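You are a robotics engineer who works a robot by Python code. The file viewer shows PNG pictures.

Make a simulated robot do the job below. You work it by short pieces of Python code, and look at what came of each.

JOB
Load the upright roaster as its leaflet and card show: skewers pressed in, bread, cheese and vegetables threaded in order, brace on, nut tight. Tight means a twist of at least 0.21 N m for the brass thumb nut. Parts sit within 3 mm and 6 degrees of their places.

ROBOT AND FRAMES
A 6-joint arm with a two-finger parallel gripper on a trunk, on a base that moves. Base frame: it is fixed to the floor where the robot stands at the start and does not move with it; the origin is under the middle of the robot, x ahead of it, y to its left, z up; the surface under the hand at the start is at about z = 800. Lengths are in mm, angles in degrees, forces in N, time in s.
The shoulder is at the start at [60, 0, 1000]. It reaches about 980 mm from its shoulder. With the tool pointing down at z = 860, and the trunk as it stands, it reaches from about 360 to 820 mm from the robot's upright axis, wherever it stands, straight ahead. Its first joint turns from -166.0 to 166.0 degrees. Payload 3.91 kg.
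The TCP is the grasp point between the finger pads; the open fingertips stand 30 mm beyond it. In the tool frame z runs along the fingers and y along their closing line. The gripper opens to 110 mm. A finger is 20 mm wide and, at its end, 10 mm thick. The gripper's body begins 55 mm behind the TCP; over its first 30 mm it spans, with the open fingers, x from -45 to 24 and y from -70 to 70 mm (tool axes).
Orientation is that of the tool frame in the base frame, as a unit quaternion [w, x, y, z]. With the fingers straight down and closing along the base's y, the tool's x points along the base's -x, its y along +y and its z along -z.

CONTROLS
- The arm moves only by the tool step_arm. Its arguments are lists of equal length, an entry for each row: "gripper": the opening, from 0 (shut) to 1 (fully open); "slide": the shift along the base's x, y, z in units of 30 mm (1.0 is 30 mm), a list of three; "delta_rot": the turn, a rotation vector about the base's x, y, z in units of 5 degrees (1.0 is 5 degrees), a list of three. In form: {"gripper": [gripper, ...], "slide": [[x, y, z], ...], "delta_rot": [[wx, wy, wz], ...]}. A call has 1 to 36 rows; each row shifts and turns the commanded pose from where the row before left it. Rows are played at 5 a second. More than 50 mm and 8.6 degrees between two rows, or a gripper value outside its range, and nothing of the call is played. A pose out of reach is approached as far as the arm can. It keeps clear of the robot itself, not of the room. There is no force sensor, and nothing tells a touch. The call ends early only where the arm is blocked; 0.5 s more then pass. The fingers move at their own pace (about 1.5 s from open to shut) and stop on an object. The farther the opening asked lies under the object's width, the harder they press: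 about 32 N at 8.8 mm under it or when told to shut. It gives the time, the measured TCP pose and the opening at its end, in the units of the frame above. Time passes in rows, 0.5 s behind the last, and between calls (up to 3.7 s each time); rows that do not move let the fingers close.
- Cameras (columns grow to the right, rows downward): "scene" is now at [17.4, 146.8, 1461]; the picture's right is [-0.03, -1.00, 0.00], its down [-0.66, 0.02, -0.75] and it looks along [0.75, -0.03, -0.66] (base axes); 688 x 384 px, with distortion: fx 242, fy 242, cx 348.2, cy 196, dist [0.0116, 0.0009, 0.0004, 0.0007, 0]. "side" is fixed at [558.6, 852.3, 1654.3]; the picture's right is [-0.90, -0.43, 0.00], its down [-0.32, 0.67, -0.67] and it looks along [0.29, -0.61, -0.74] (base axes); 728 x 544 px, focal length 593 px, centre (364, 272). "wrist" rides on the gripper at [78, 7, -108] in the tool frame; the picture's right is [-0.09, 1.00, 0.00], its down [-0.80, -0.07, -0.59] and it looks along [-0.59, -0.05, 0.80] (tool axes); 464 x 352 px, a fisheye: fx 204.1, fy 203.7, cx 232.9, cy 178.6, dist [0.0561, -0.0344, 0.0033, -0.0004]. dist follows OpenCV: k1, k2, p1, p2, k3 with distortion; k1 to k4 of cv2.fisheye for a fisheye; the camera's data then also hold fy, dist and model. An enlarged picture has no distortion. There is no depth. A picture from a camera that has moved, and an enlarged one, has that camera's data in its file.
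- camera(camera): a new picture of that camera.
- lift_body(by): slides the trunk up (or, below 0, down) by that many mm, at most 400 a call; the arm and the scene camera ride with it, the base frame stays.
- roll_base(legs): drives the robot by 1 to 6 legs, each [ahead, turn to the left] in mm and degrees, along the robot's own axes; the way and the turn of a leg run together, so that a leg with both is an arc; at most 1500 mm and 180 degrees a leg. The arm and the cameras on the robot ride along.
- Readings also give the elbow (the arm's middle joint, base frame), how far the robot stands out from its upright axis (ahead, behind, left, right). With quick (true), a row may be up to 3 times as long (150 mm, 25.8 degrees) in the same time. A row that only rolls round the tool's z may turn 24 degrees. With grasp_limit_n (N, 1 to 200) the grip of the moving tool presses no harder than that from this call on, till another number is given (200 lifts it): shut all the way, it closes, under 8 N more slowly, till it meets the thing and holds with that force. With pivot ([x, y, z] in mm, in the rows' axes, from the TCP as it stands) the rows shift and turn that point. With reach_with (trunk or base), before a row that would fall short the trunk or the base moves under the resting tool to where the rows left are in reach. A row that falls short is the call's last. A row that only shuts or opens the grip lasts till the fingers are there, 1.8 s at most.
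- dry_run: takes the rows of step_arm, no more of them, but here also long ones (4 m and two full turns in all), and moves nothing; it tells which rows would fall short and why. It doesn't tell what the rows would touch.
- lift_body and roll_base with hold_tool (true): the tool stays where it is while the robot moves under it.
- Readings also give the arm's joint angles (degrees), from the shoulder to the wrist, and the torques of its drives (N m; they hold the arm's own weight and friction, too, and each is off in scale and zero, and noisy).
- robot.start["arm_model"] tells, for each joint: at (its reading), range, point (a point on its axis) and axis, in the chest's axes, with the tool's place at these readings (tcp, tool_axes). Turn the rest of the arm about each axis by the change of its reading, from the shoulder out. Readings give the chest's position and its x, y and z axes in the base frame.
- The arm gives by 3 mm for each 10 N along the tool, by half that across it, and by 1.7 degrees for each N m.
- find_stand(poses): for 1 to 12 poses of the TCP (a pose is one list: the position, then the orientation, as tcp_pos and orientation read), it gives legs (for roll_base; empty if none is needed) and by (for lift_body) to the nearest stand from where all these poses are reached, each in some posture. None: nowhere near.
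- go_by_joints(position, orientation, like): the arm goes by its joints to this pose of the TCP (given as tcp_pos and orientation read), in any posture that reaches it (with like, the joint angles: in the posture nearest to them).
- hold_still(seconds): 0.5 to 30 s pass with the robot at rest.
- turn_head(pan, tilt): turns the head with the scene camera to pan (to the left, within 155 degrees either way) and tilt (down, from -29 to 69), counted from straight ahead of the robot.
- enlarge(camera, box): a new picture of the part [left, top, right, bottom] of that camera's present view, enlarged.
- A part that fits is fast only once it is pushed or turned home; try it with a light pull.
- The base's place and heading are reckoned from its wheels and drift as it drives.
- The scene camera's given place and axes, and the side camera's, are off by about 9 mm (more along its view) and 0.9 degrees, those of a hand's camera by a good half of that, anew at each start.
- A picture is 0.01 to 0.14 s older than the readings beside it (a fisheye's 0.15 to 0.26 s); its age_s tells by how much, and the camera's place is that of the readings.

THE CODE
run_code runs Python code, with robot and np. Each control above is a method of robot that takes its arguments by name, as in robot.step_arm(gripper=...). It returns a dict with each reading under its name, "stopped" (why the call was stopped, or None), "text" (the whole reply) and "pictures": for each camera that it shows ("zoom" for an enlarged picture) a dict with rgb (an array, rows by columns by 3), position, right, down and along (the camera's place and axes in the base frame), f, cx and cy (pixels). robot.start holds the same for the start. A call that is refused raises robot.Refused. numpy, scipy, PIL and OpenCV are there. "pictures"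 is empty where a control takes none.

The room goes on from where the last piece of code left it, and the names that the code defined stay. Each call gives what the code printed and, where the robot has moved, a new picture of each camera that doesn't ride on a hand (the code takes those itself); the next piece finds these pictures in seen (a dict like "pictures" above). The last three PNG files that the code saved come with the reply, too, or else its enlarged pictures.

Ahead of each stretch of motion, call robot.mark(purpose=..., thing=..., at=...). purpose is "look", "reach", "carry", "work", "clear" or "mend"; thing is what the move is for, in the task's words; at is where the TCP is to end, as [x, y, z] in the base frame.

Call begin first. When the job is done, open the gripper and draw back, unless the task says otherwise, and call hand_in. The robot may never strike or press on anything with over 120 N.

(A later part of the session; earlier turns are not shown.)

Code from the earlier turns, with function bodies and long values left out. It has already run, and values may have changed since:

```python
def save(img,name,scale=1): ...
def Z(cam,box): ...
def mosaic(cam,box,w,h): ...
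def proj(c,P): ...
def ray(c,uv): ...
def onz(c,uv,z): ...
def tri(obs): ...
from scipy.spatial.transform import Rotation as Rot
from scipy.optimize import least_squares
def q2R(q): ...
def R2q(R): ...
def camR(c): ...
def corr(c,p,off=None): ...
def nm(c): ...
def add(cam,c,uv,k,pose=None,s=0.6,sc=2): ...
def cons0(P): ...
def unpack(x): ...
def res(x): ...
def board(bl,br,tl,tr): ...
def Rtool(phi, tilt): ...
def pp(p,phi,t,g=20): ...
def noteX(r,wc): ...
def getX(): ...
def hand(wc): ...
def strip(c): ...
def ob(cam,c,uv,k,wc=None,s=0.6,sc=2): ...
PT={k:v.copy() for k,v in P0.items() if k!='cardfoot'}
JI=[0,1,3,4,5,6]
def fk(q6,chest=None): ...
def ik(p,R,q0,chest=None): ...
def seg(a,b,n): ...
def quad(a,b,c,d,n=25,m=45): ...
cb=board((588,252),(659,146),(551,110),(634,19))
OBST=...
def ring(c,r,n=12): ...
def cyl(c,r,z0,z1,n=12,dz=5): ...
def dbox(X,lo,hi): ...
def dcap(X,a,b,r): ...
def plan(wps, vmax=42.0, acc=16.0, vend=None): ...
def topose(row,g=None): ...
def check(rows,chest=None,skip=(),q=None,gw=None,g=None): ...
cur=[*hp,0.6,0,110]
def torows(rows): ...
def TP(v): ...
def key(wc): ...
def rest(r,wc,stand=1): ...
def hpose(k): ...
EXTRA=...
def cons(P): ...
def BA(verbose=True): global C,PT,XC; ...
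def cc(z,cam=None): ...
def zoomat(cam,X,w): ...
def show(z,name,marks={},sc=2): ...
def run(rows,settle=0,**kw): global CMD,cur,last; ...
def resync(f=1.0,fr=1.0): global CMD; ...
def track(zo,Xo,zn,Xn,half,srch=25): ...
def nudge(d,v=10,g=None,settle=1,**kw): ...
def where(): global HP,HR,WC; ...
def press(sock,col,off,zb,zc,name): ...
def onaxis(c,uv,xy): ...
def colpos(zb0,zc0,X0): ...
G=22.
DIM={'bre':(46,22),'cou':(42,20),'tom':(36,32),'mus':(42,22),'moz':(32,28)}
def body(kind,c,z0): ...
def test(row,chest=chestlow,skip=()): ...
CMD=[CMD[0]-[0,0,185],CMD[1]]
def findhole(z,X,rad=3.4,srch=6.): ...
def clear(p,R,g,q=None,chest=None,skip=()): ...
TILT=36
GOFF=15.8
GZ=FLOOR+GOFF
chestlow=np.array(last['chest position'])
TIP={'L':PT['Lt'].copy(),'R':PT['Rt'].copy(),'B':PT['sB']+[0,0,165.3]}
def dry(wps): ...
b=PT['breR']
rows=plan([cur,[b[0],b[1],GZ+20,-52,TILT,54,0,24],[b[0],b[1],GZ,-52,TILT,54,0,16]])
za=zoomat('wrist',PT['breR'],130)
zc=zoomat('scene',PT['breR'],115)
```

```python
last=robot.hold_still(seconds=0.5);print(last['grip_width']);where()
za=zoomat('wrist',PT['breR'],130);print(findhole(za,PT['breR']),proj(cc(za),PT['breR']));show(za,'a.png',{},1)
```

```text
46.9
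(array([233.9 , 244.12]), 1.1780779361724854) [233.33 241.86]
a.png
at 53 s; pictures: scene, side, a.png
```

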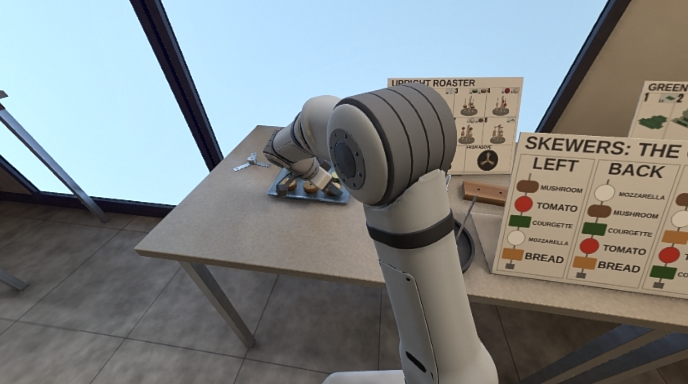

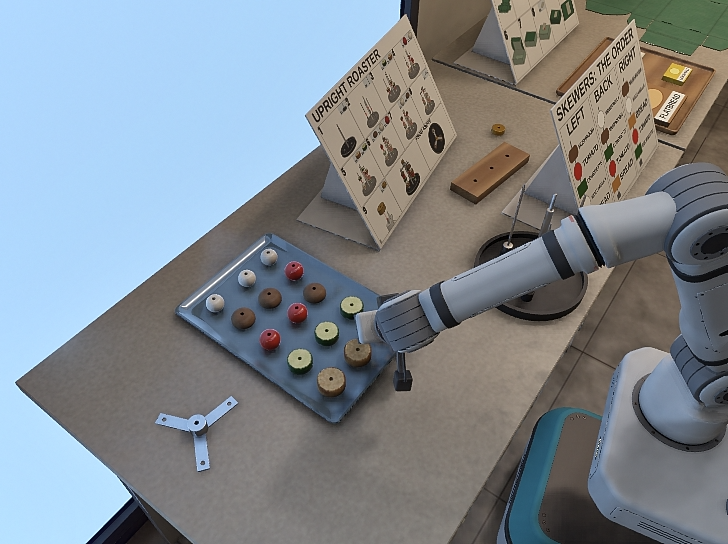

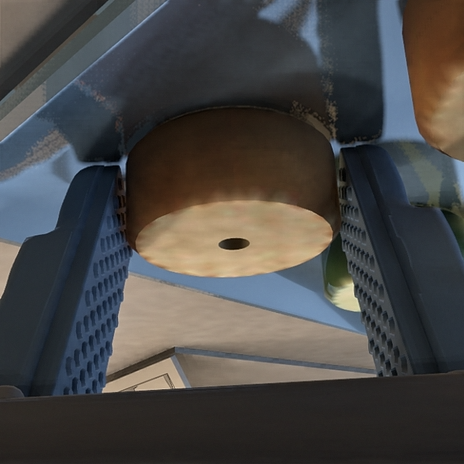

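```python
HOV=1025.
def carry_rows(sk,phi,via=None):
    t=TIP[sk];c=list(cur);c[5]=0
    d=np.array(c[:2])-t[:2];d/=np.linalg.norm(d)
    if sk=='R':
        wp=[c,[c[0],c[1],c[2]+75,c[3],TILT,0,55],[t[0]+d[0]*190,t[1]+d[1]*190,1048,phi-8,TILT,0,80],[t[0]+d[0]*4,t[1]+d[1]*4,1048,phi,TILT,0,22],[t[0],t[1],HOV,phi,TILT,0]]
    else:
        wp=[c,[c[0],c[1],c[2]+75,c[3],TILT,0,55],[t[0]+d[0]*70,t[1]+d[1]*70,1040,phi+(c[3]-phi)*0.12,TILT,0,60],[t[0],t[1],HOV,phi,TILT,0]]
    return plan(wp)
def piececlear(rows,kind,skip):
    d,h=DIM[kind];best={}
    fine=np.concatenate([seg(a,b,6) for a,b in zip(rows[:-1],rows[1:])])
    for k_,X in OBST.items():
        if k_ in skip: continue
        m=min((np.hypot(np.maximum(np.linalg.norm(X[:,:2]-r[:2],axis=1)-d/2,0),np.maximum(np.abs(X[:,2]-(r[2]-GOFF+h/2))-h/2,0))).min() for r in fine)
        if m<25: best[k_]=round(float(m),1)
    print('  piece clearance',best)
held='breR';del OBST[held]
HOLE0=HR.T@(PT[held]-HP);print(HOLE0)
rows=carry_rows('L',-55);check(rows,gw=47);piececlear(rows,'bre',('table',));print(robot.dry_run(**torows(rows)[0])['text'])
robot.mark(purpose='carry',thing='bread onto the left skewer',at=[float(x) for x in topose([*TIP['L'][:2],859.6,-55,TILT])[0]])
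run(rows,settle=1)
hole=TP(HOLE0);mk={'h':hole,'Lt':TIP['L'],'Rt':TIP['R'],'Bt':TIP['B'],'postT':PT['postT'],'postS':PT['postS']}
za=zoomat('wrist',hole-[0,0,25],150);show(za,'a.png',mk,3);print(findhole(za,hole),proj(cc(za),hole))
zb=zoomat('side',hole,121);show(zb,'b.png',mk,1)
zc=zoomat('scene',hole,115);show(zc,'c.png',mk,1)
```

```text
[-3.79 -0.15 16.64]
12 rows; joints [-32. -20.  95. -41.  62.  84.] [-23.  23. 115. -36.  80. 105.] maxstep [2. 5. 4. 1. 3. 3.] {'L': (24.5, 'finger', 9), 'couM': (39.3, 'finger', 0), 'couR': (17.8, 'finger', 0), 'breM': (10.2, 'finger', 0), 'tray': (12.9, 'finger', 0), 'table': (28.4, 'finger', 0)}
  piece clearance {'L': 15.2, 'couR': 22.1, 'breM': 23.9, 'tray': 11.5}
every row is in reach
t 55.6 hand [ 580.04  121.83 1042.65] err [ 0.24  0.33 -0.15] rot [ 0.19 -0.15  0.1 ] grip 46.9 q [-23.3, -20.3, 0.0, 115.3, -35.8, 79.1, 84.0] tq [-1.12, -4.43, 0.37, -11.11, -0.79, -0.22, 0.05]
a.png h (706.0,1019.1); Lt (681.6,654.9); Rt (99.9,961.5); Bt (781.0,1029.3); postT (522.3,996.2); postS (517.5,760.8)
(array([235.94, 341.59]), 1.5341819524765015) [235.33 339.71]
b.png h (367.6,273.5); Lt (331.7,381.8); Rt (540.6,209.0); Bt (174.0,141.7); postT (358.9,208.6); postS (328.2,301.6)
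c.png h (350.8,197.0); Lt (327.4,296.6); Rt (661.7,361.5); Bt (496.2,182.2); postT (502.0,246.0); postS (474.2,327.5)
at 56 s; pictures: scene, side, a.png, b.png, c.png
```

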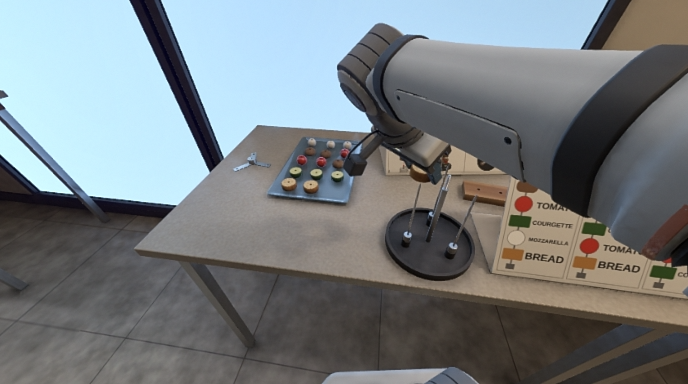

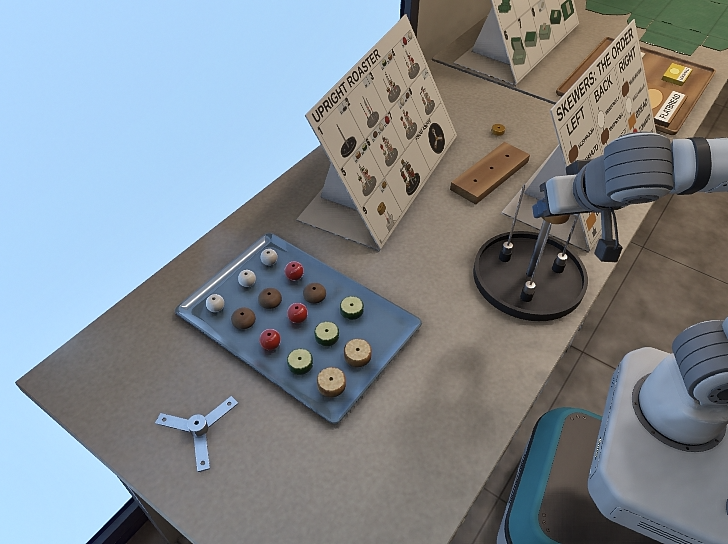

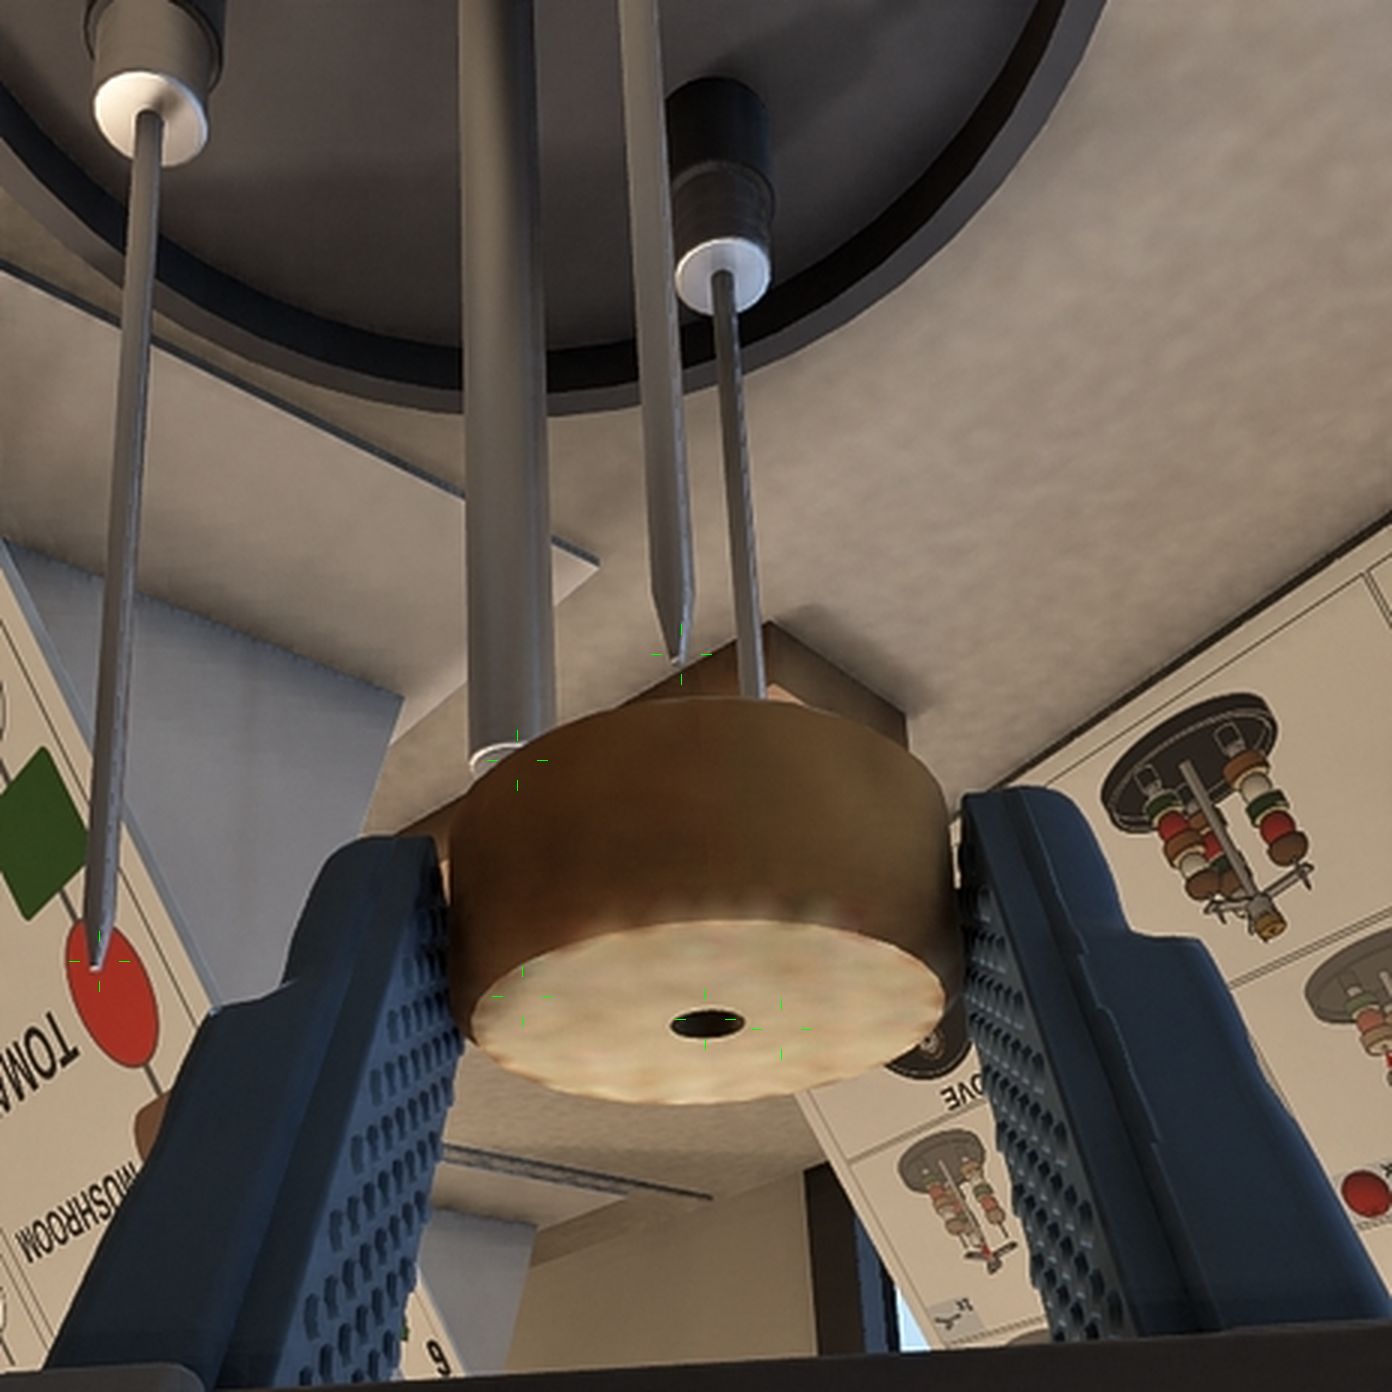

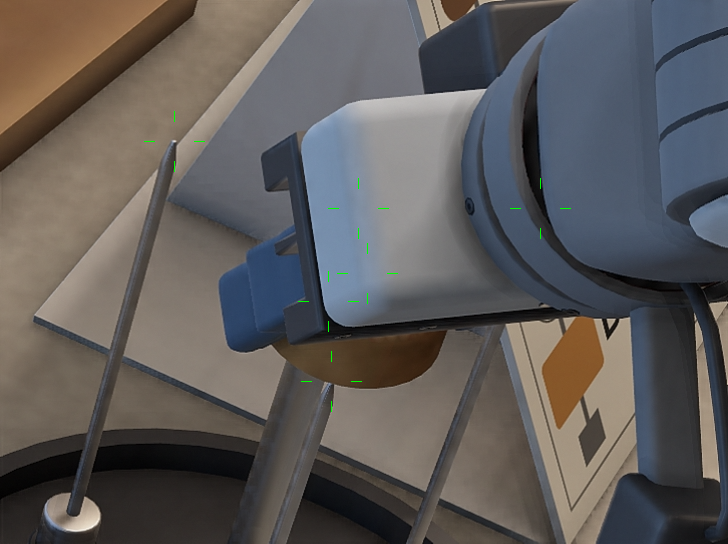

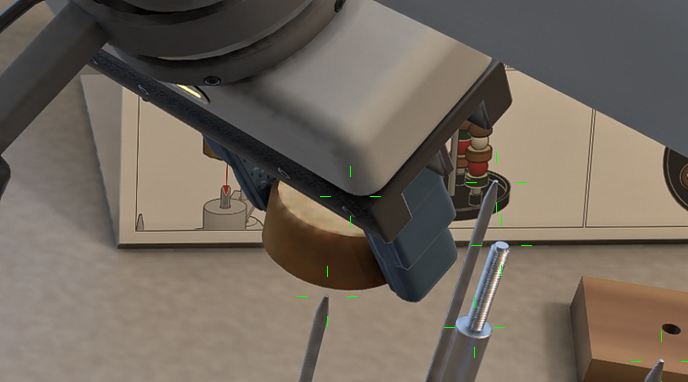

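```python
from scipy.ndimage import map_coordinates,gaussian_filter
STACK={'L':843.8,'B':843.8,'R':843.8}
def rodobs(z,kind,gw):
    c=cc(z);img=gaussian_filter(z['rgb'].astype(np.float32),(0.6,0.6,0));H,W_=img.shape[:2];obs=[]
    L=[(k_,TIP[k_],2.0,STACK[k_]+14,982) for k_ in TIP]+[('post',PT['postT'],6.0,880,964)]
    cp=c['position'];gp=TP([0,0,G])
    for name,t,r,z0,z1 in L:
        for zz in np.arange(z1,z0,-4.):
            X=np.array([t[0],t[1],zz]);v=X-cp
            pts=cp+np.linspace(0.1,0.97,60)[:,None]*v;Lc=(pts-HP)@HR;A=Lc.copy();A[:,1]=abs(A[:,1])
            if dbox(A,[-11,gw/2,-55],[12,gw/2+16,30]).min()<r+2 or dbox(Lc,[-24,-56,-105],[24,56,-55]).min()<3: continue
            if kind:
                d,h=DIM[kind]
                if np.hypot(np.maximum(np.linalg.norm(pts[:,:2]-gp[:2],axis=1)-d/2,0),np.maximum(abs(pts[:,2]-(gp[2]-GOFF+h/2))-h/2,0)).min()<2: continue
            n=np.cross(v,[0,0,1]);n/=np.linalg.norm(n)
            if any(o[0]!=name and abs((o[1]-X)@n)<r+o[2]+3 and (o[1]-X)[:2]@v[:2]<0 for o in L): continue
            s=np.arange(-r-4,r+4.01,0.05);U=np.array([proj(c,X+[0,0,dz]+s[:,None]*n) for dz in(-1.3,0,1.3)])
            if U.min()<3 or U[...,0].max()>W_-3 or U[...,1].max()>H-3: continue
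            pr=np.stack([map_coordinates(img[...,ch],[U[...,1]-.5,U[...,0]-.5],order=1).mean(0) for ch in range(3)],1)
            g=np.linalg.norm(np.gradient(pr,axis=0),axis=1);w=int(round(2*r/0.05));sc=np.sqrt(g[:-w]*g[w:]);i=sc.argmax()
            if sc[i]<0.25: continue
            obs.append((name,X,n,s[i]+r))
    return obs
def align(sk,kind,hole_t,save_as=None,gw=None):
    gw=gw or last['grip_width'];hole=TP(hole_t)
    z=zoomat('wrist',hole-[0,0,25],170);c=cc(z);obs=rodobs(z,kind,gw)
    z2=zoomat('wrist',hole,78);h=findhole(z2,hole,srch=7)
    gp=TP([0,0,G]);cp=c['position']
    # the rods as seen, against the model: fit a small shift and turn of the hand
    Xs=np.array([o[1] for o in obs]);N=np.array([o[2] for o in obs]);so=np.array([o[3] for o in obs]);nm_=[o[0] for o in obs]
    wt=np.array([1/(0.12*np.sqrt(max(1,nm_.count(a)/3))) for a in nm_])
    def f(x):
        Y=Xs+so[:,None]*N;Y=gp+x[:3]+(Y-gp)@Rot.from_rotvec(np.radians(x[3:])).as_matrix().T
        return np.concatenate([np.einsum('ij,ij->i',Y-Xs,N)*wt,x[:3]/0.8,x[3:]/0.15])
    s=least_squares(f,np.zeros(6),loss='cauchy',f_scale=1.5);x=s.x
    per={a:(nm_.count(a),round(float(np.median(so[[b==a for b in nm_]])),2)) for a in set(nm_)}
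    # hole in the hand: shift it as little as possible onto the seen ray (mostly along the level)
    d=ray(cc(z2),h[0]);e1=np.cross(d,[0,0,1]);e1/=np.linalg.norm(e1);e2=np.cross(e1,d)
    A=np.array([e1,e2]);b=A@(cp-hole);Wm=np.diag([1,1,0.6]);dh=Wm@A.T@np.linalg.solve(A@Wm@A.T,b)
    est=hole+dh+x[:3];off=est-TIP[sk]
    print('rods',per,'hand shift',x[:3],'hole shift',dh,'score',round(h[1],2),'=> hole-tip',off)
    if save_as: show(z,save_as,{'h':hole+dh,'t':TIP[sk]-x[:3]},1)
    return off,dh,x,h[1],per
off,dh,x,sc_,per=align('L','bre',HOLE0,'a.png')
```

```text
rods {'L': (25, 0.5), 'post': (19, 0.65), 'R': (32, 0.65)} hand shift [0.25 0.11 0.  ] hole shift [ 0.23 -0.18  0.41] score 1.49 => hole-tip [ 0.6   0.3  38.81]
a.png h (234.8,332.6); t (226.7,228.0)
at 56 s; pictures: a.png
```

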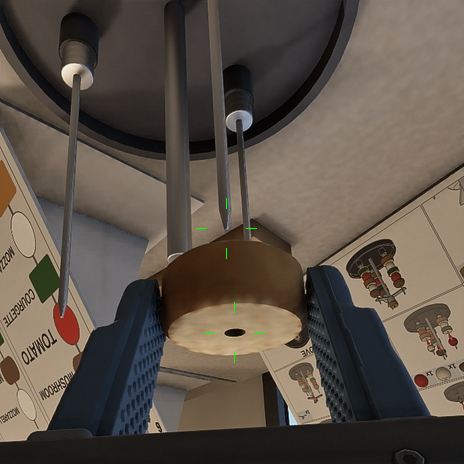

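```python
robot.mark(purpose='work',thing='thread the bread down the left skewer',at=[float(x) for x in topose([*TIP['L'][:2],859.6,-55,TILT])[0]])
t=list(cur);xy=np.array(t[:2])-off[:2]
run(plan([cur,[*xy,1013,*t[3:6],0,10],[*xy,975,*t[3:6],0,10]]),settle=0)
za=zoomat('wrist',TP(HOLE0),130);show(za,'a.png',{'h':TP(HOLE0)+dh},1)
```

```text
t 57.2 hand [579.44 121.17 992.53] err [ 0.24 -0.03 -0.27] rot [ 0.1  -0.13 -0.08] grip 46.9 q [-23.3, -20.1, 0.0, 123.0, -37.0, 72.8, 88.9] tq [-1.8, -4.11, 0.42, -11.49, -0.74, -0.03, 0.07]
a.png h (233.9,244.1)
at 57 s; pictures: scene, side, a.png
```

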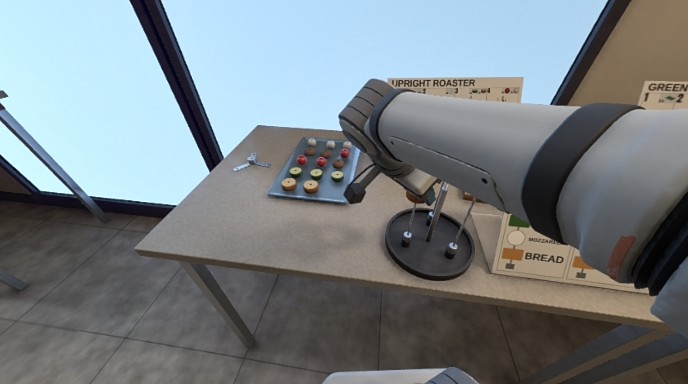

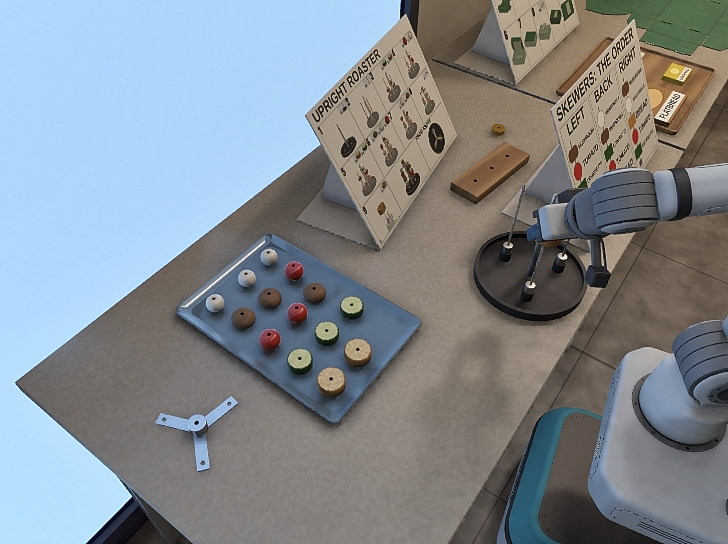

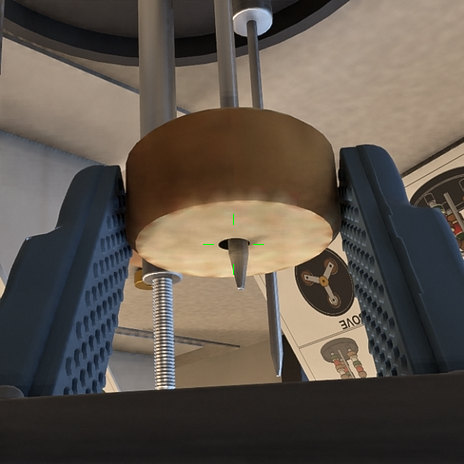

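```python
t=list(cur);xy=np.array(t[:2])+0.7*HR[:2,1]
run(plan([cur,[*xy,955,*t[3:6],0,26],[*xy,868,*t[3:6],0,26],[*xy,859.5,*t[3:6],0,9]]),settle=0)
za=zoomat('wrist',TP(HOLE0),130);show(za,'a.png',{'h':TP(HOLE0)+dh},1)
zc=zoomat('scene',TP([0,0,-30]),150);show(zc,'c.png',{},1)
```

```text
t 59.1 hand [579.66 122.02 877.39] err [-0.11  0.42  0.09] rot [ 0.16 -0.16 -0.07] grip 46.9 q [-23.4, -14.5, 0.0, 137.3, -43.0, 57.5, 103.0] tq [-1.19, -5.48, 0.45, -10.48, -0.65, 0.03, 0.08]
a.png h (233.9,244.1)
c.png
at 59 s; pictures: scene, side, a.png, c.png
```

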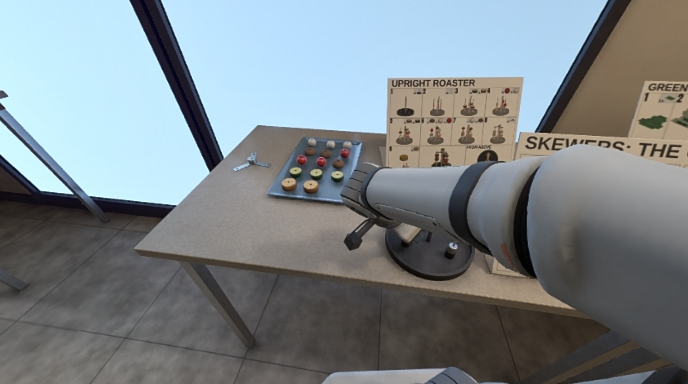

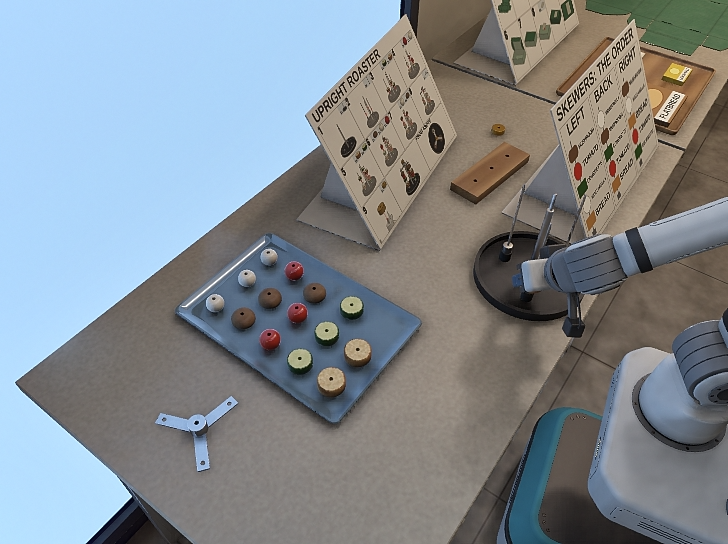

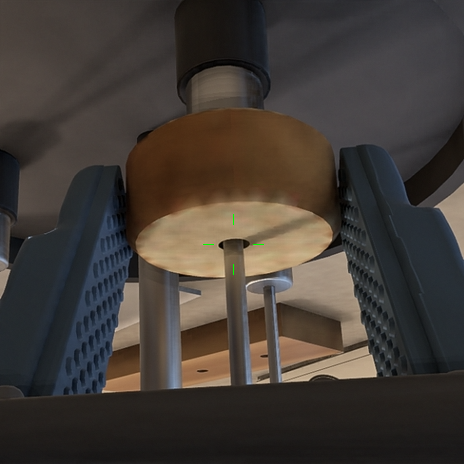

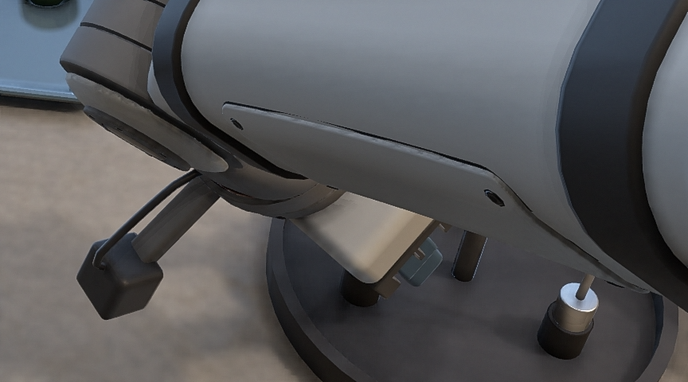

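```python
NAME={'bre':'bread','cou':'courgette','tom':'tomato','mus':'mushroom','moz':'mozzarella'};SKN={'L':'left','B':'back','R':'right'}
PHI={'L':-55,'B':-107,'R':40}
def tcp_at(row): return [round(float(x),1) for x in topose(row)[0]]
def safe(rows,lim=3.,skip=(),gw=None,show_=30):
    q=np.array(last['joint angles'])[JI];best={};fine=[np.array(cur,float)]+list(rows);fine=np.concatenate([seg(a,b,3)[1:] for a,b in zip(fine[:-1],fine[1:])])
    for i,row in enumerate(fine):
        p,R=topose(row);q,e=ik(p,R,q);assert e<0.5,'ik'
        for k_,v in clear(p,R,row[5] if gw is None else gw,q,None,skip).items():
            if k_ not in best or v[0]<best[k_][0]: best[k_]=v+(i//2,)
    t=robot.dry_run(**torows(rows[:36])[0])['text']
    print('  ',len(rows),'rows',{k_:v for k_,v in best.items() if v[0]<show_},'' if 'every row' in t else t)
    assert 'every row' in t and min(v[0] for v in best.values())>=lim,'path not clear'
def release():
    global held
    kind=held[:3];d,h=DIM[kind];o=list(cur[:5])+[d+9];R=Rtool(o[3],o[4]);back=-R[:2,2]/np.linalg.norm(R[:2,2])
    OBST['on'+dest+str(len(DONE))]=body(kind,TIP[dest],STACK[dest]);STACK[dest]+=h;DONE.append((held,dest))
    if dest=='R': wp=[o,[*(o[:2]+back*8),o[2]+30,*o[3:],15],[*(o[:2]+back*10),1030,*o[3:]]]
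    else: wp=[o,[*(o[:2]+back*42),o[2]+50,*o[3:]]]
    rows=plan(wp);safe(rows,lim=2.5,show_=12)
    robot.mark(purpose='clear',thing=NAME[kind]+' on the '+SKN[dest]+' skewer',at=tcp_at(rows[-1]))
    run([o]+list(rows));held=None
def fetch(n,sk,phi,dz=0.):
    global held,dest,HOLE0,goff
    kind=n[:3];g=DIM[kind][0]+8;b=PT[n];c=list(cur);z=GZ+dz
    wp=[c]
    if c[2]>1000 and c[1]<60 and c[0]<580:
        wp+=[[c[0]+15,c[1]+12,1052,c[3],TILT,g,25],[700,150,1045,c[3]+(phi-c[3])*0.35,TILT,g,70]]
    else:
        wp+=[[c[0]+0.3*(b[0]-c[0]),c[1]+0.45*(b[1]-c[1]),max(c[2],z+95),c[3]+(phi-c[3])*0.25,TILT,g,70]]
    wp+=[[b[0],b[1],z+72,phi,TILT,g,45],[b[0],b[1],z+14,phi,TILT,g,0,30],[b[0],b[1],z,phi,TILT,g,0,14]]
    rows=plan(wp);safe(rows,lim=2.,show_=20)
    robot.mark(purpose='reach',thing=NAME[kind]+' for the '+SKN[sk]+' skewer',at=tcp_at(rows[-1]))
    run(list(rows)+[rows[-1],list(rows[-1][:5])+[0]],grasp_limit_n=6)
    held,dest,goff=n,sk,GOFF+dz;HOLE0=HR.T@(PT[n]-HP);del OBST[n]
    assert abs(last['grip_width']-DIM[kind][0])<2.5,'grip width'
def carry(phi=None,pic='a.png'):
    global AL
    phi=PHI[dest] if phi is None else phi;t=TIP[dest];c=list(cur);c[5]=0;kind=held[:3];hov=HOV+goff-GOFF
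    d=np.array(c[:2])-t[:2];d/=np.linalg.norm(d)
    wp=[c,[c[0],c[1],c[2]+75,c[3],TILT,0,55]]
    if dest=='R': wp+=[[*(t[:2]+d*190),1050,phi+(c[3]-phi)*0.4,TILT,0,80]]
    else: wp+=[[*(t[:2]+d*75),1045,phi+(c[3]-phi)*0.15,TILT,0,60]]
    wp+=[[t[0],t[1],1050,phi,TILT,0,14],[t[0],t[1],hov,phi,TILT,0]]
    rows=plan(wp);safe(rows,gw=last['grip_width'],show_=20);piececlear(rows,kind,('table','tray'))
    robot.mark(purpose='carry',thing=NAME[kind]+' onto the '+SKN[dest]+' skewer',at=tcp_at([t[0],t[1],STACK[dest]+goff,phi,TILT]))
    run(rows,settle=1)
    AL=align(dest,kind,HOLE0,pic)
def thread(extra=(0,0),pic='b.png'):
    off,dh,x,sc_,per=AL;kind=held[:3];h=DIM[kind][1];t=list(cur);xy=np.array(t[:2])-off[:2]+extra
    assert np.linalg.norm(off[:2])<3 and sc_>0.3
    gap=off[2]-h;zend=t[2]-(gap+TIP[dest][2]-STACK[dest])+0.3
    wp=[t,[*xy,t[2]-gap+5,*t[3:6],0,12],[*xy,t[2]-gap-12,*t[3:6],0,12],[*xy,zend+7,*t[3:6],0,28],[*xy,zend,*t[3:6],0,9]]
    rows=plan(wp);safe(rows,gw=last['grip_width'],show_=12)
    robot.mark(purpose='work',thing='thread the '+NAME[kind]+' down the '+SKN[dest]+' skewer',at=tcp_at(rows[-1]))
    run(rows)
    z=zoomat('wrist',TP(HOLE0),130);show(z,pic,{'h':TP(HOLE0)+dh},1)
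DONE=[];dest='L';goff=GOFF
release()
fetch('breM','B',-53)
carry()
```

```text
4 rows {'L': (11.6, 'box', 0), 'onL0': (-3.4, 'finger', 0)} 
Traceback (most recent call last):
  File "code51", line 59, in <module>
    release()
    ~~~~~~~^^
  File "code51", line 20, in release
    rows=plan(wp);safe(rows,lim=2.5,show_=12)
                  ~~~~^^^^^^^^^^^^^^^^^^^^^^^
  File "code51", line 13, in safe
    assert 'every row' in t and min(v[0] for v in best.values())>=lim,'path not clear'
           ^^^^^^^^^^^^^^^^^^^^^^^^^^^^^^^^^^^^^^^^^^^^^^^^^^^^^^^^^^
AssertionError: path not clear
at 59 s; pictures: scene, side
```

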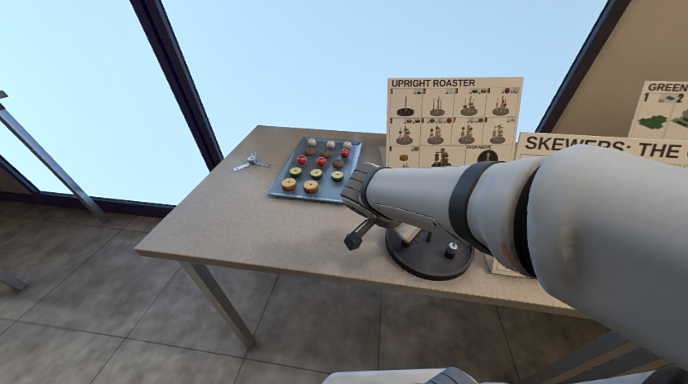

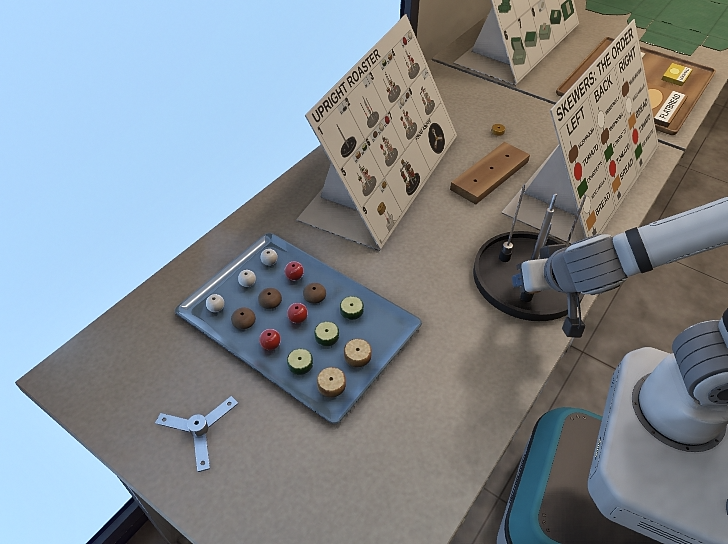

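```python
del OBST['onL0'];DONE=[];STACK['L']=843.8
def release():
    global held
    kind=held[:3];d,h=DIM[kind];o=list(cur[:5])+[d+9];R=Rtool(o[3],o[4]);back=-R[:2,2]/np.linalg.norm(R[:2,2])
    OBST['on'+dest+str(len(DONE))]=body(kind,TIP[dest],STACK[dest])
    if dest=='R': wp=[o,[*(o[:2]+back*8),o[2]+30,*o[3:],15],[*(o[:2]+back*10),1030,*o[3:]]]
    else: wp=[o,[*(o[:2]+back*42),o[2]+50,*o[3:]]]
    rows=plan(wp);safe(rows,lim=2.,show_=12,gw=o[5])
    robot.mark(purpose='clear',thing=NAME[kind]+' on the '+SKN[dest]+' skewer',at=tcp_at(rows[-1]))
    run([o]+list(rows));STACK[dest]+=h;DONE.append((held,dest));held=None
release()
fetch('breM','B',-53)
carry()
```

```text
4 rows {'L': (11.6, 'box', 0), 'onL0': (4.6, 'finger', 0)} 
t 60.7 hand [555.87 155.77 927.  ] err [ 0.19 -0.24 -0.3 ] rot [ 0.16 -0.16 -0.07] grip 54.8 q [-32.2, -18.5, 0.0, 132.2, -38.7, 69.4, 102.9] tq [-1.58, -3.86, 0.39, -11.43, -0.59, 0.24, 0.03]
   13 rows {'couM': (15.9, 'finger', 12), 'breL': (5.2, 'finger', 12), 'breM': (4.1, 'finger', 11), 'tray': (4.7, 'finger', 12)} 
t 65.4 hand [797.99 369.2  836.02] err [-0.12  0.    0.12] rot [ 0.14 -0.03 -0.01] grip 46.6 q [-37.0, 30.5, 0.0, 87.2, -39.1, 68.2, 107.7] tq [-1.65, -24.99, 0.36, -10.41, -0.52, 0.12, 0.06]
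   18 rows {'couM': (17.0, 'finger', 0), 'breL': (8.2, 'finger', 0), 'tray': (9.3, 'finger', 0)} 
  piece clearance {'B': 15.2, 'couM': 22.1, 'breL': 23.9}
t 69.5 hand [ 655.16   46.49 1043.25] err [-0.15 -0.08  0.45] rot [ 0.09 -0.09 -0.14] grip 46.6 q [-6.2, 2.6, 0.0, 93.8, -32.8, 98.2, 113.4] tq [-1.55, -14.13, 0.42, -11.5, -0.6, 0.42, 0.05]
rods {'post': (20, -0.1), 'B': (25, -0.8)} hand shift [-1.29 -1.19  0.  ] hole shift [-0.21 -0.43  0.69] score 1.27 => hole-tip [-1.62 -1.78 39.21]
a.png h (235.0,335.1); t (231.7,226.1)
at 69 s; pictures: scene, side, a.png
```

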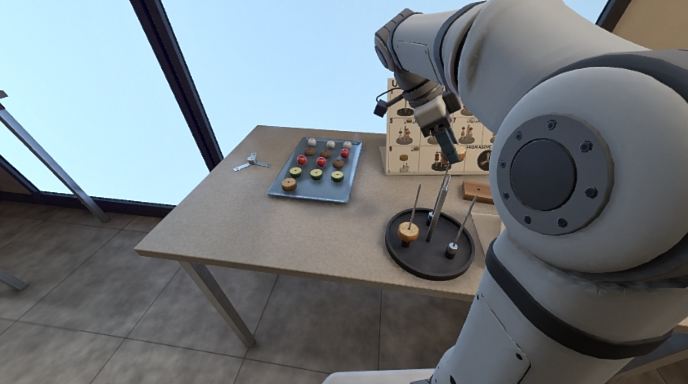

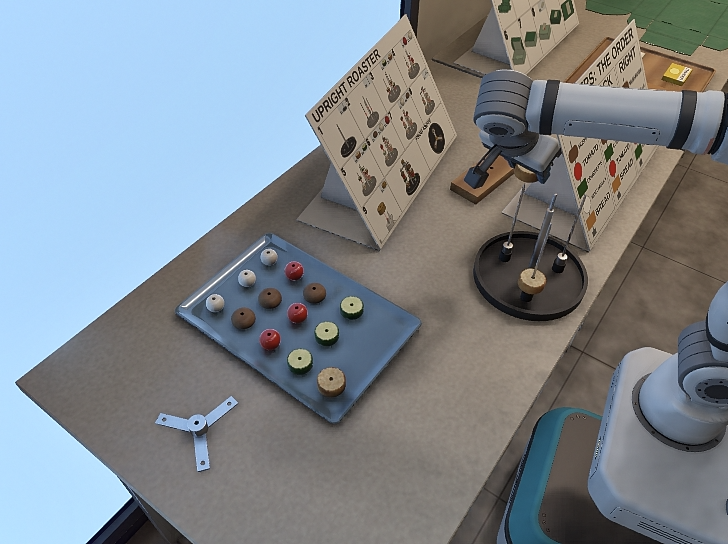

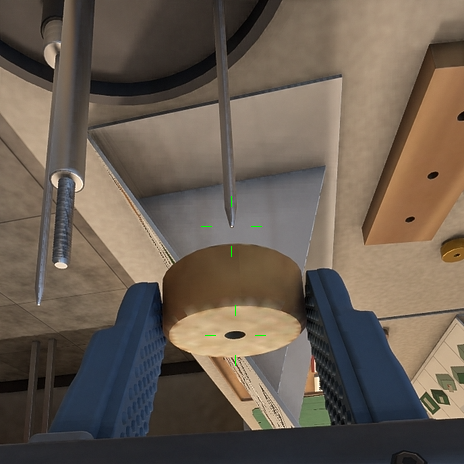

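```python
off,dh,x,sc_,per=AL
mk={'h':TP(HOLE0)+dh,'Bt':TIP['B'],'postT':PT['postT'],'fA':TP([10,23.3+10,30]),'fB':TP([-10,23.3+10,30]),'fA-':TP([10,-33.3,30]),'fB-':TP([-10,-33.3,30]),**{n:TP(PT[n]) for n in['sc1+','sc2+','sc2-','sc1-']},'fs1':TP([5.4,-(23.3+16.4),-48.3]),'fs2':TP([-5.4,-(23.3+16.4),-48.3])}
zc=zoomat('scene',TIP['B']+[0,0,50],115);show(zc,'b.png',mk,2)
zb=zoomat('side',TIP['B']+[0,0,20],121);show(zb,'c.png',mk,2)
za=zoomat('wrist',TIP['B']+[-25,10,0],130);show(za,'a.png',{'Bt':TIP['B'],'postT':PT['postT'],'Rt':TIP['R'],'postS':PT['postS']},2)
```

```text
b.png h (681.2,445.1); Bt (613.8,638.7); fA (619.5,445.0); fB (732.7,399.6); fA- (632.2,642.0); fB- (757.3,596.4); sc1+ (324.3,10.8); sc2+ (319.1,57.2); sc2- (305.1,183.4); sc1- (298.3,241.2); fs1 (463.1,257.2); fs2 (533.8,225.4)
c.png h (773.2,444.0); Bt (709.0,668.4); postT (1078.8,802.2); fA (525.2,461.8); fB (606.7,342.7); fA- (935.5,675.6); fB- (1019.9,553.0); sc1+ (254.0,233.0); sc2+ (386.8,301.2); sc2- (721.5,473.5); sc1- (863.7,546.9); fs1 (923.3,449.4); fs2 (972.5,377.8)
a.png Bt (718.4,533.9); postT (276.7,636.6); Rt (222.2,735.7); postS (292.9,419.7)
at 69 s; pictures: b.png, c.png, a.png
```

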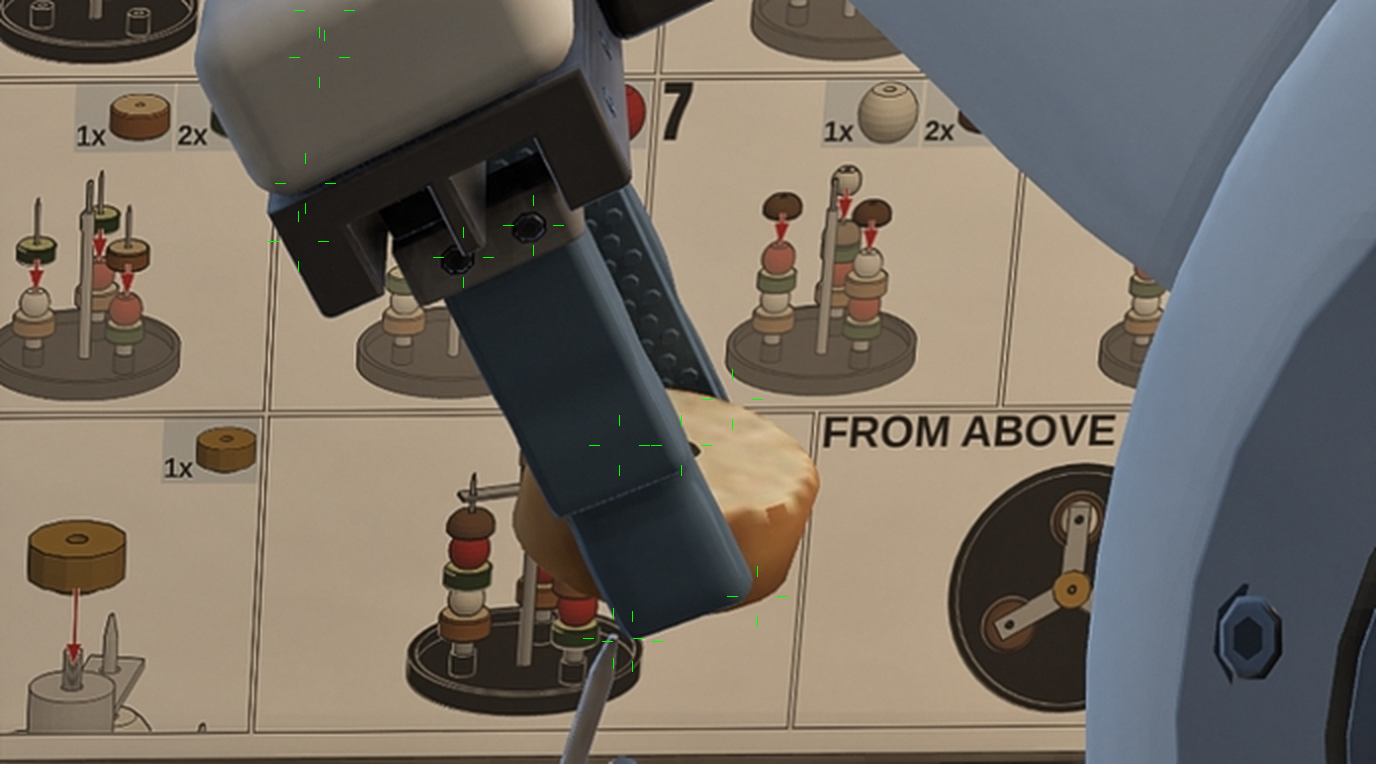

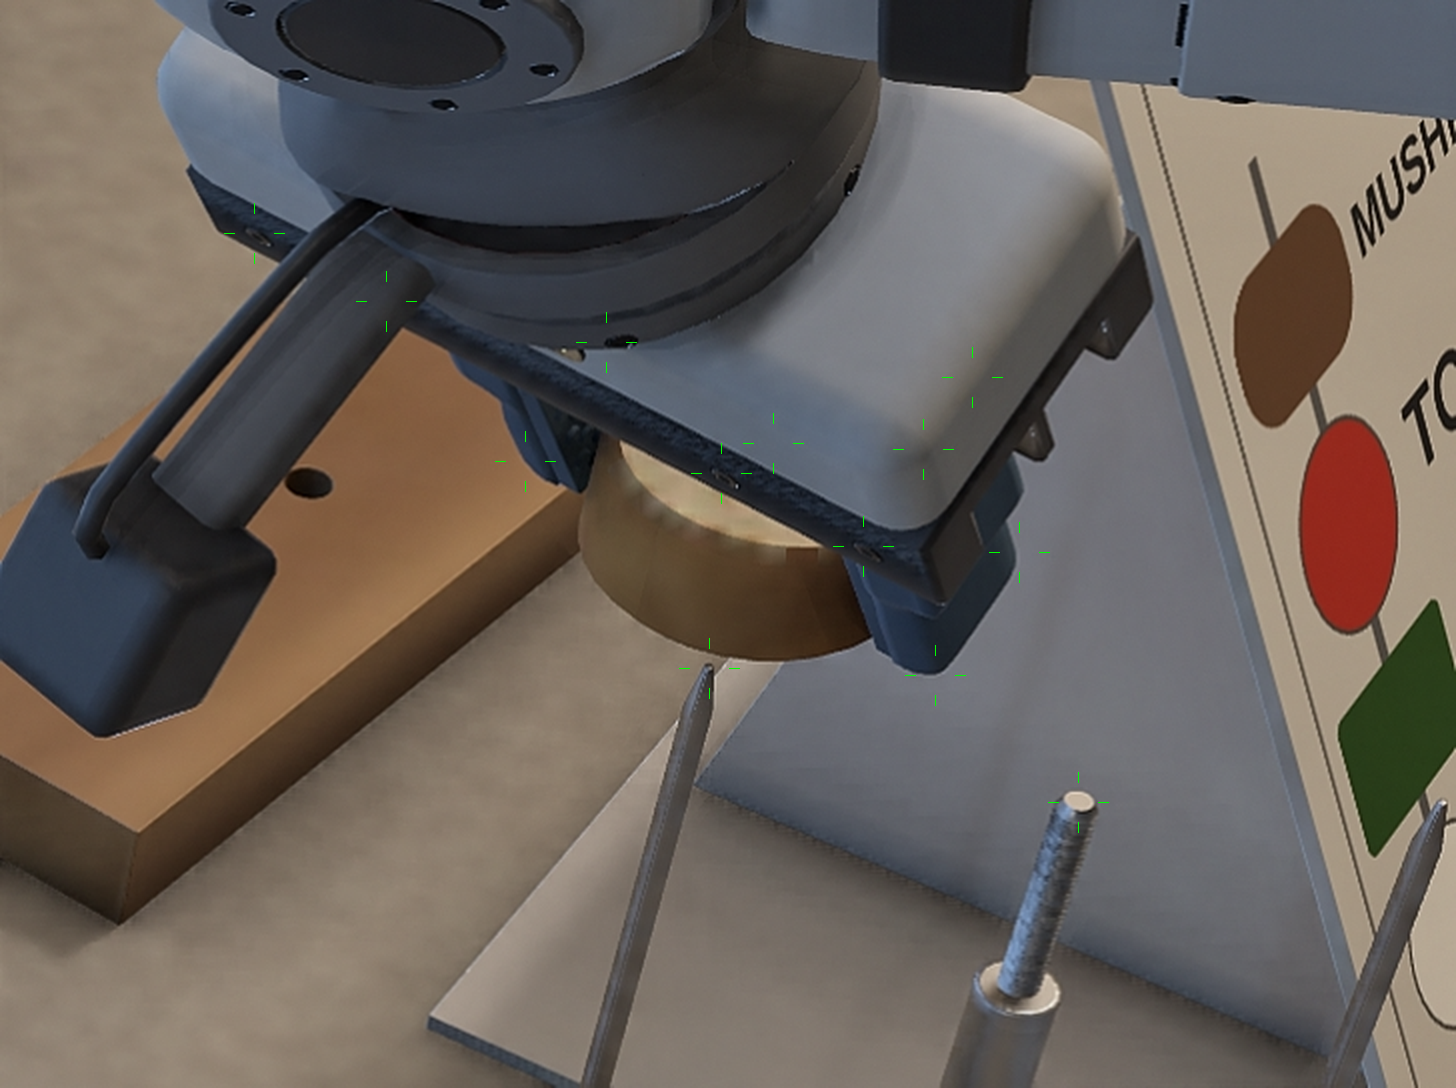

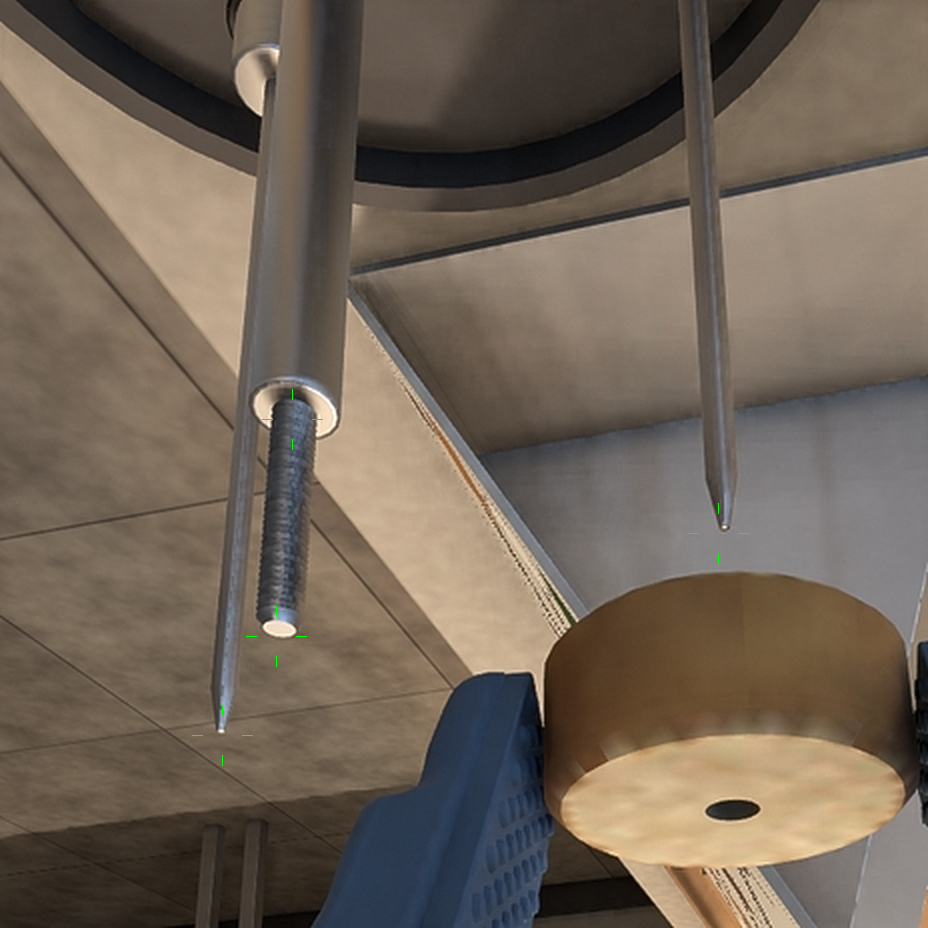

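```python
PT['Bt']=TIP['B'].copy()
ob('side',zb,(709.5,666),'Bt');ob('scene',zc,(614,636.5),'Bt');ob('wrist',za,(724.5,527),'Bt')
for n,uv in dict(postT=(280,628),Rt=(221,731),postS=(296,409)).items(): ob('wrist',za,uv,n)
ob('side',zb,(1079,801.5),'postT');ob('side',zb,(1443,803),'Rt')
for n,uv in {'sc1+':(258,237),'sc2-':(725,478),'sc1-':(869,551)}.items(): ob('side',zb,uv,n,WC,0.8)
PT['gs1']=np.array([5.4,-39.7,-48.3]);PT['gs2']=np.array([-5.4,-39.7,-48.3])
ob('scene',zc,(457,259),'gs1',WC);ob('scene',zc,(529,227.5),'gs2',WC)
PT['hb']=HOLE0.copy();ob('wrist',za,(732.5,810),'hb',WC,0.5);ob('scene',zc,(680.5,450),'hb',WC,1.2)
H0=HOLE0.copy()
EXTRA.append(lambda P:np.concatenate([(P['Bt']-P['sB'])[:2]/0.7,[(P['Bt']-P['Rt'])[2]/0.2],(P['gs1']-P['fsA']*[1,-1,1]-[0,31.6,0])/0.3,(P['gs2']-P['fsB']*[1,-1,1]-[0,31.6,0])/0.3,(P['hb']-H0)/1.0]))
BA();where()
TIP={k_:PT[k_+'t'].copy() for k_ in 'LBR'};print(TIP,PT['postT'],PT['postS'],PT['fsA'],PT['gs1'])
print('hole-tip',TP(PT['hb'])-TIP['B'],PT['hb']-H0,HP-CMD[0],np.degrees(Rot.from_matrix(HR@CMD[1].T).as_rotvec()))
AL=align('B','bre',HOLE0)
```

```text
cost 58.920689617354626 n 234 {'side': array([-0.64,  9.28,  7.72, -0.64, -0.26, -0.91]), 'scene': array([-0.38, -4.88, -0.64,  0.19, -0.07, -0.09]), 'wrist': array([-2.08,  2.74,  3.41, -0.08, -0.23, -0.38])} [ 3.41 -0.92  0.2 ]
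  pose [ 773.5 -143.8  959.4] [ 0.25 -0.06 -0.46  0.06 -0.07 -0.01]
  pose [554.3  16.9 995.2] [-0.64  0.11 -0.51  0.03 -0.07  0.04]
  pose [587.3  111.55 983.88] [-0.14  0.48 -0.11 -0.08 -0.   -0.04]
  pose [651.67  34.31 984.94] [ 0.86  0.11  1.34 -0.    0.14 -0.02]
  pose [785.96 299.24 881.63] [ 0.11  0.22 -0.18  0.03  0.02 -0.05]
  pose [ 655.16   46.49 1043.25] [-0.5  -0.    0.14 -0.41  0.11  0.06]
   152 side nut 1 [1.98 0.36]
   233 scene hb 1 [ 0.75 -1.93]
{'L': array([587.4 , 110.84, 992.81]), 'B': array([651.9 ,  34.05, 992.98]), 'R': array([552.82,  16.98, 993.03])} [ 597.35   53.96 1004.56] [597.43  53.95 970.47] [  5.46  72.93 -49.28] [  5.59 -41.33 -49.34]
hole-tip [-1.23 -0.46 39.4 ] [-0.74 -0.11 -0.31] [-0.66 -0.08  0.59] [-0.33  0.02 -0.09]
rods {'post': (20, -0.05), 'B': (24, 0.07)} hand shift [ 0.08  0.06 -0.  ] hole shift [-0.2  -0.47  0.77] score 1.26 => hole-tip [-1.12 -0.51 39.48]
at 69 s; pictures: 327_zoom.png, 329_zoom.png
```

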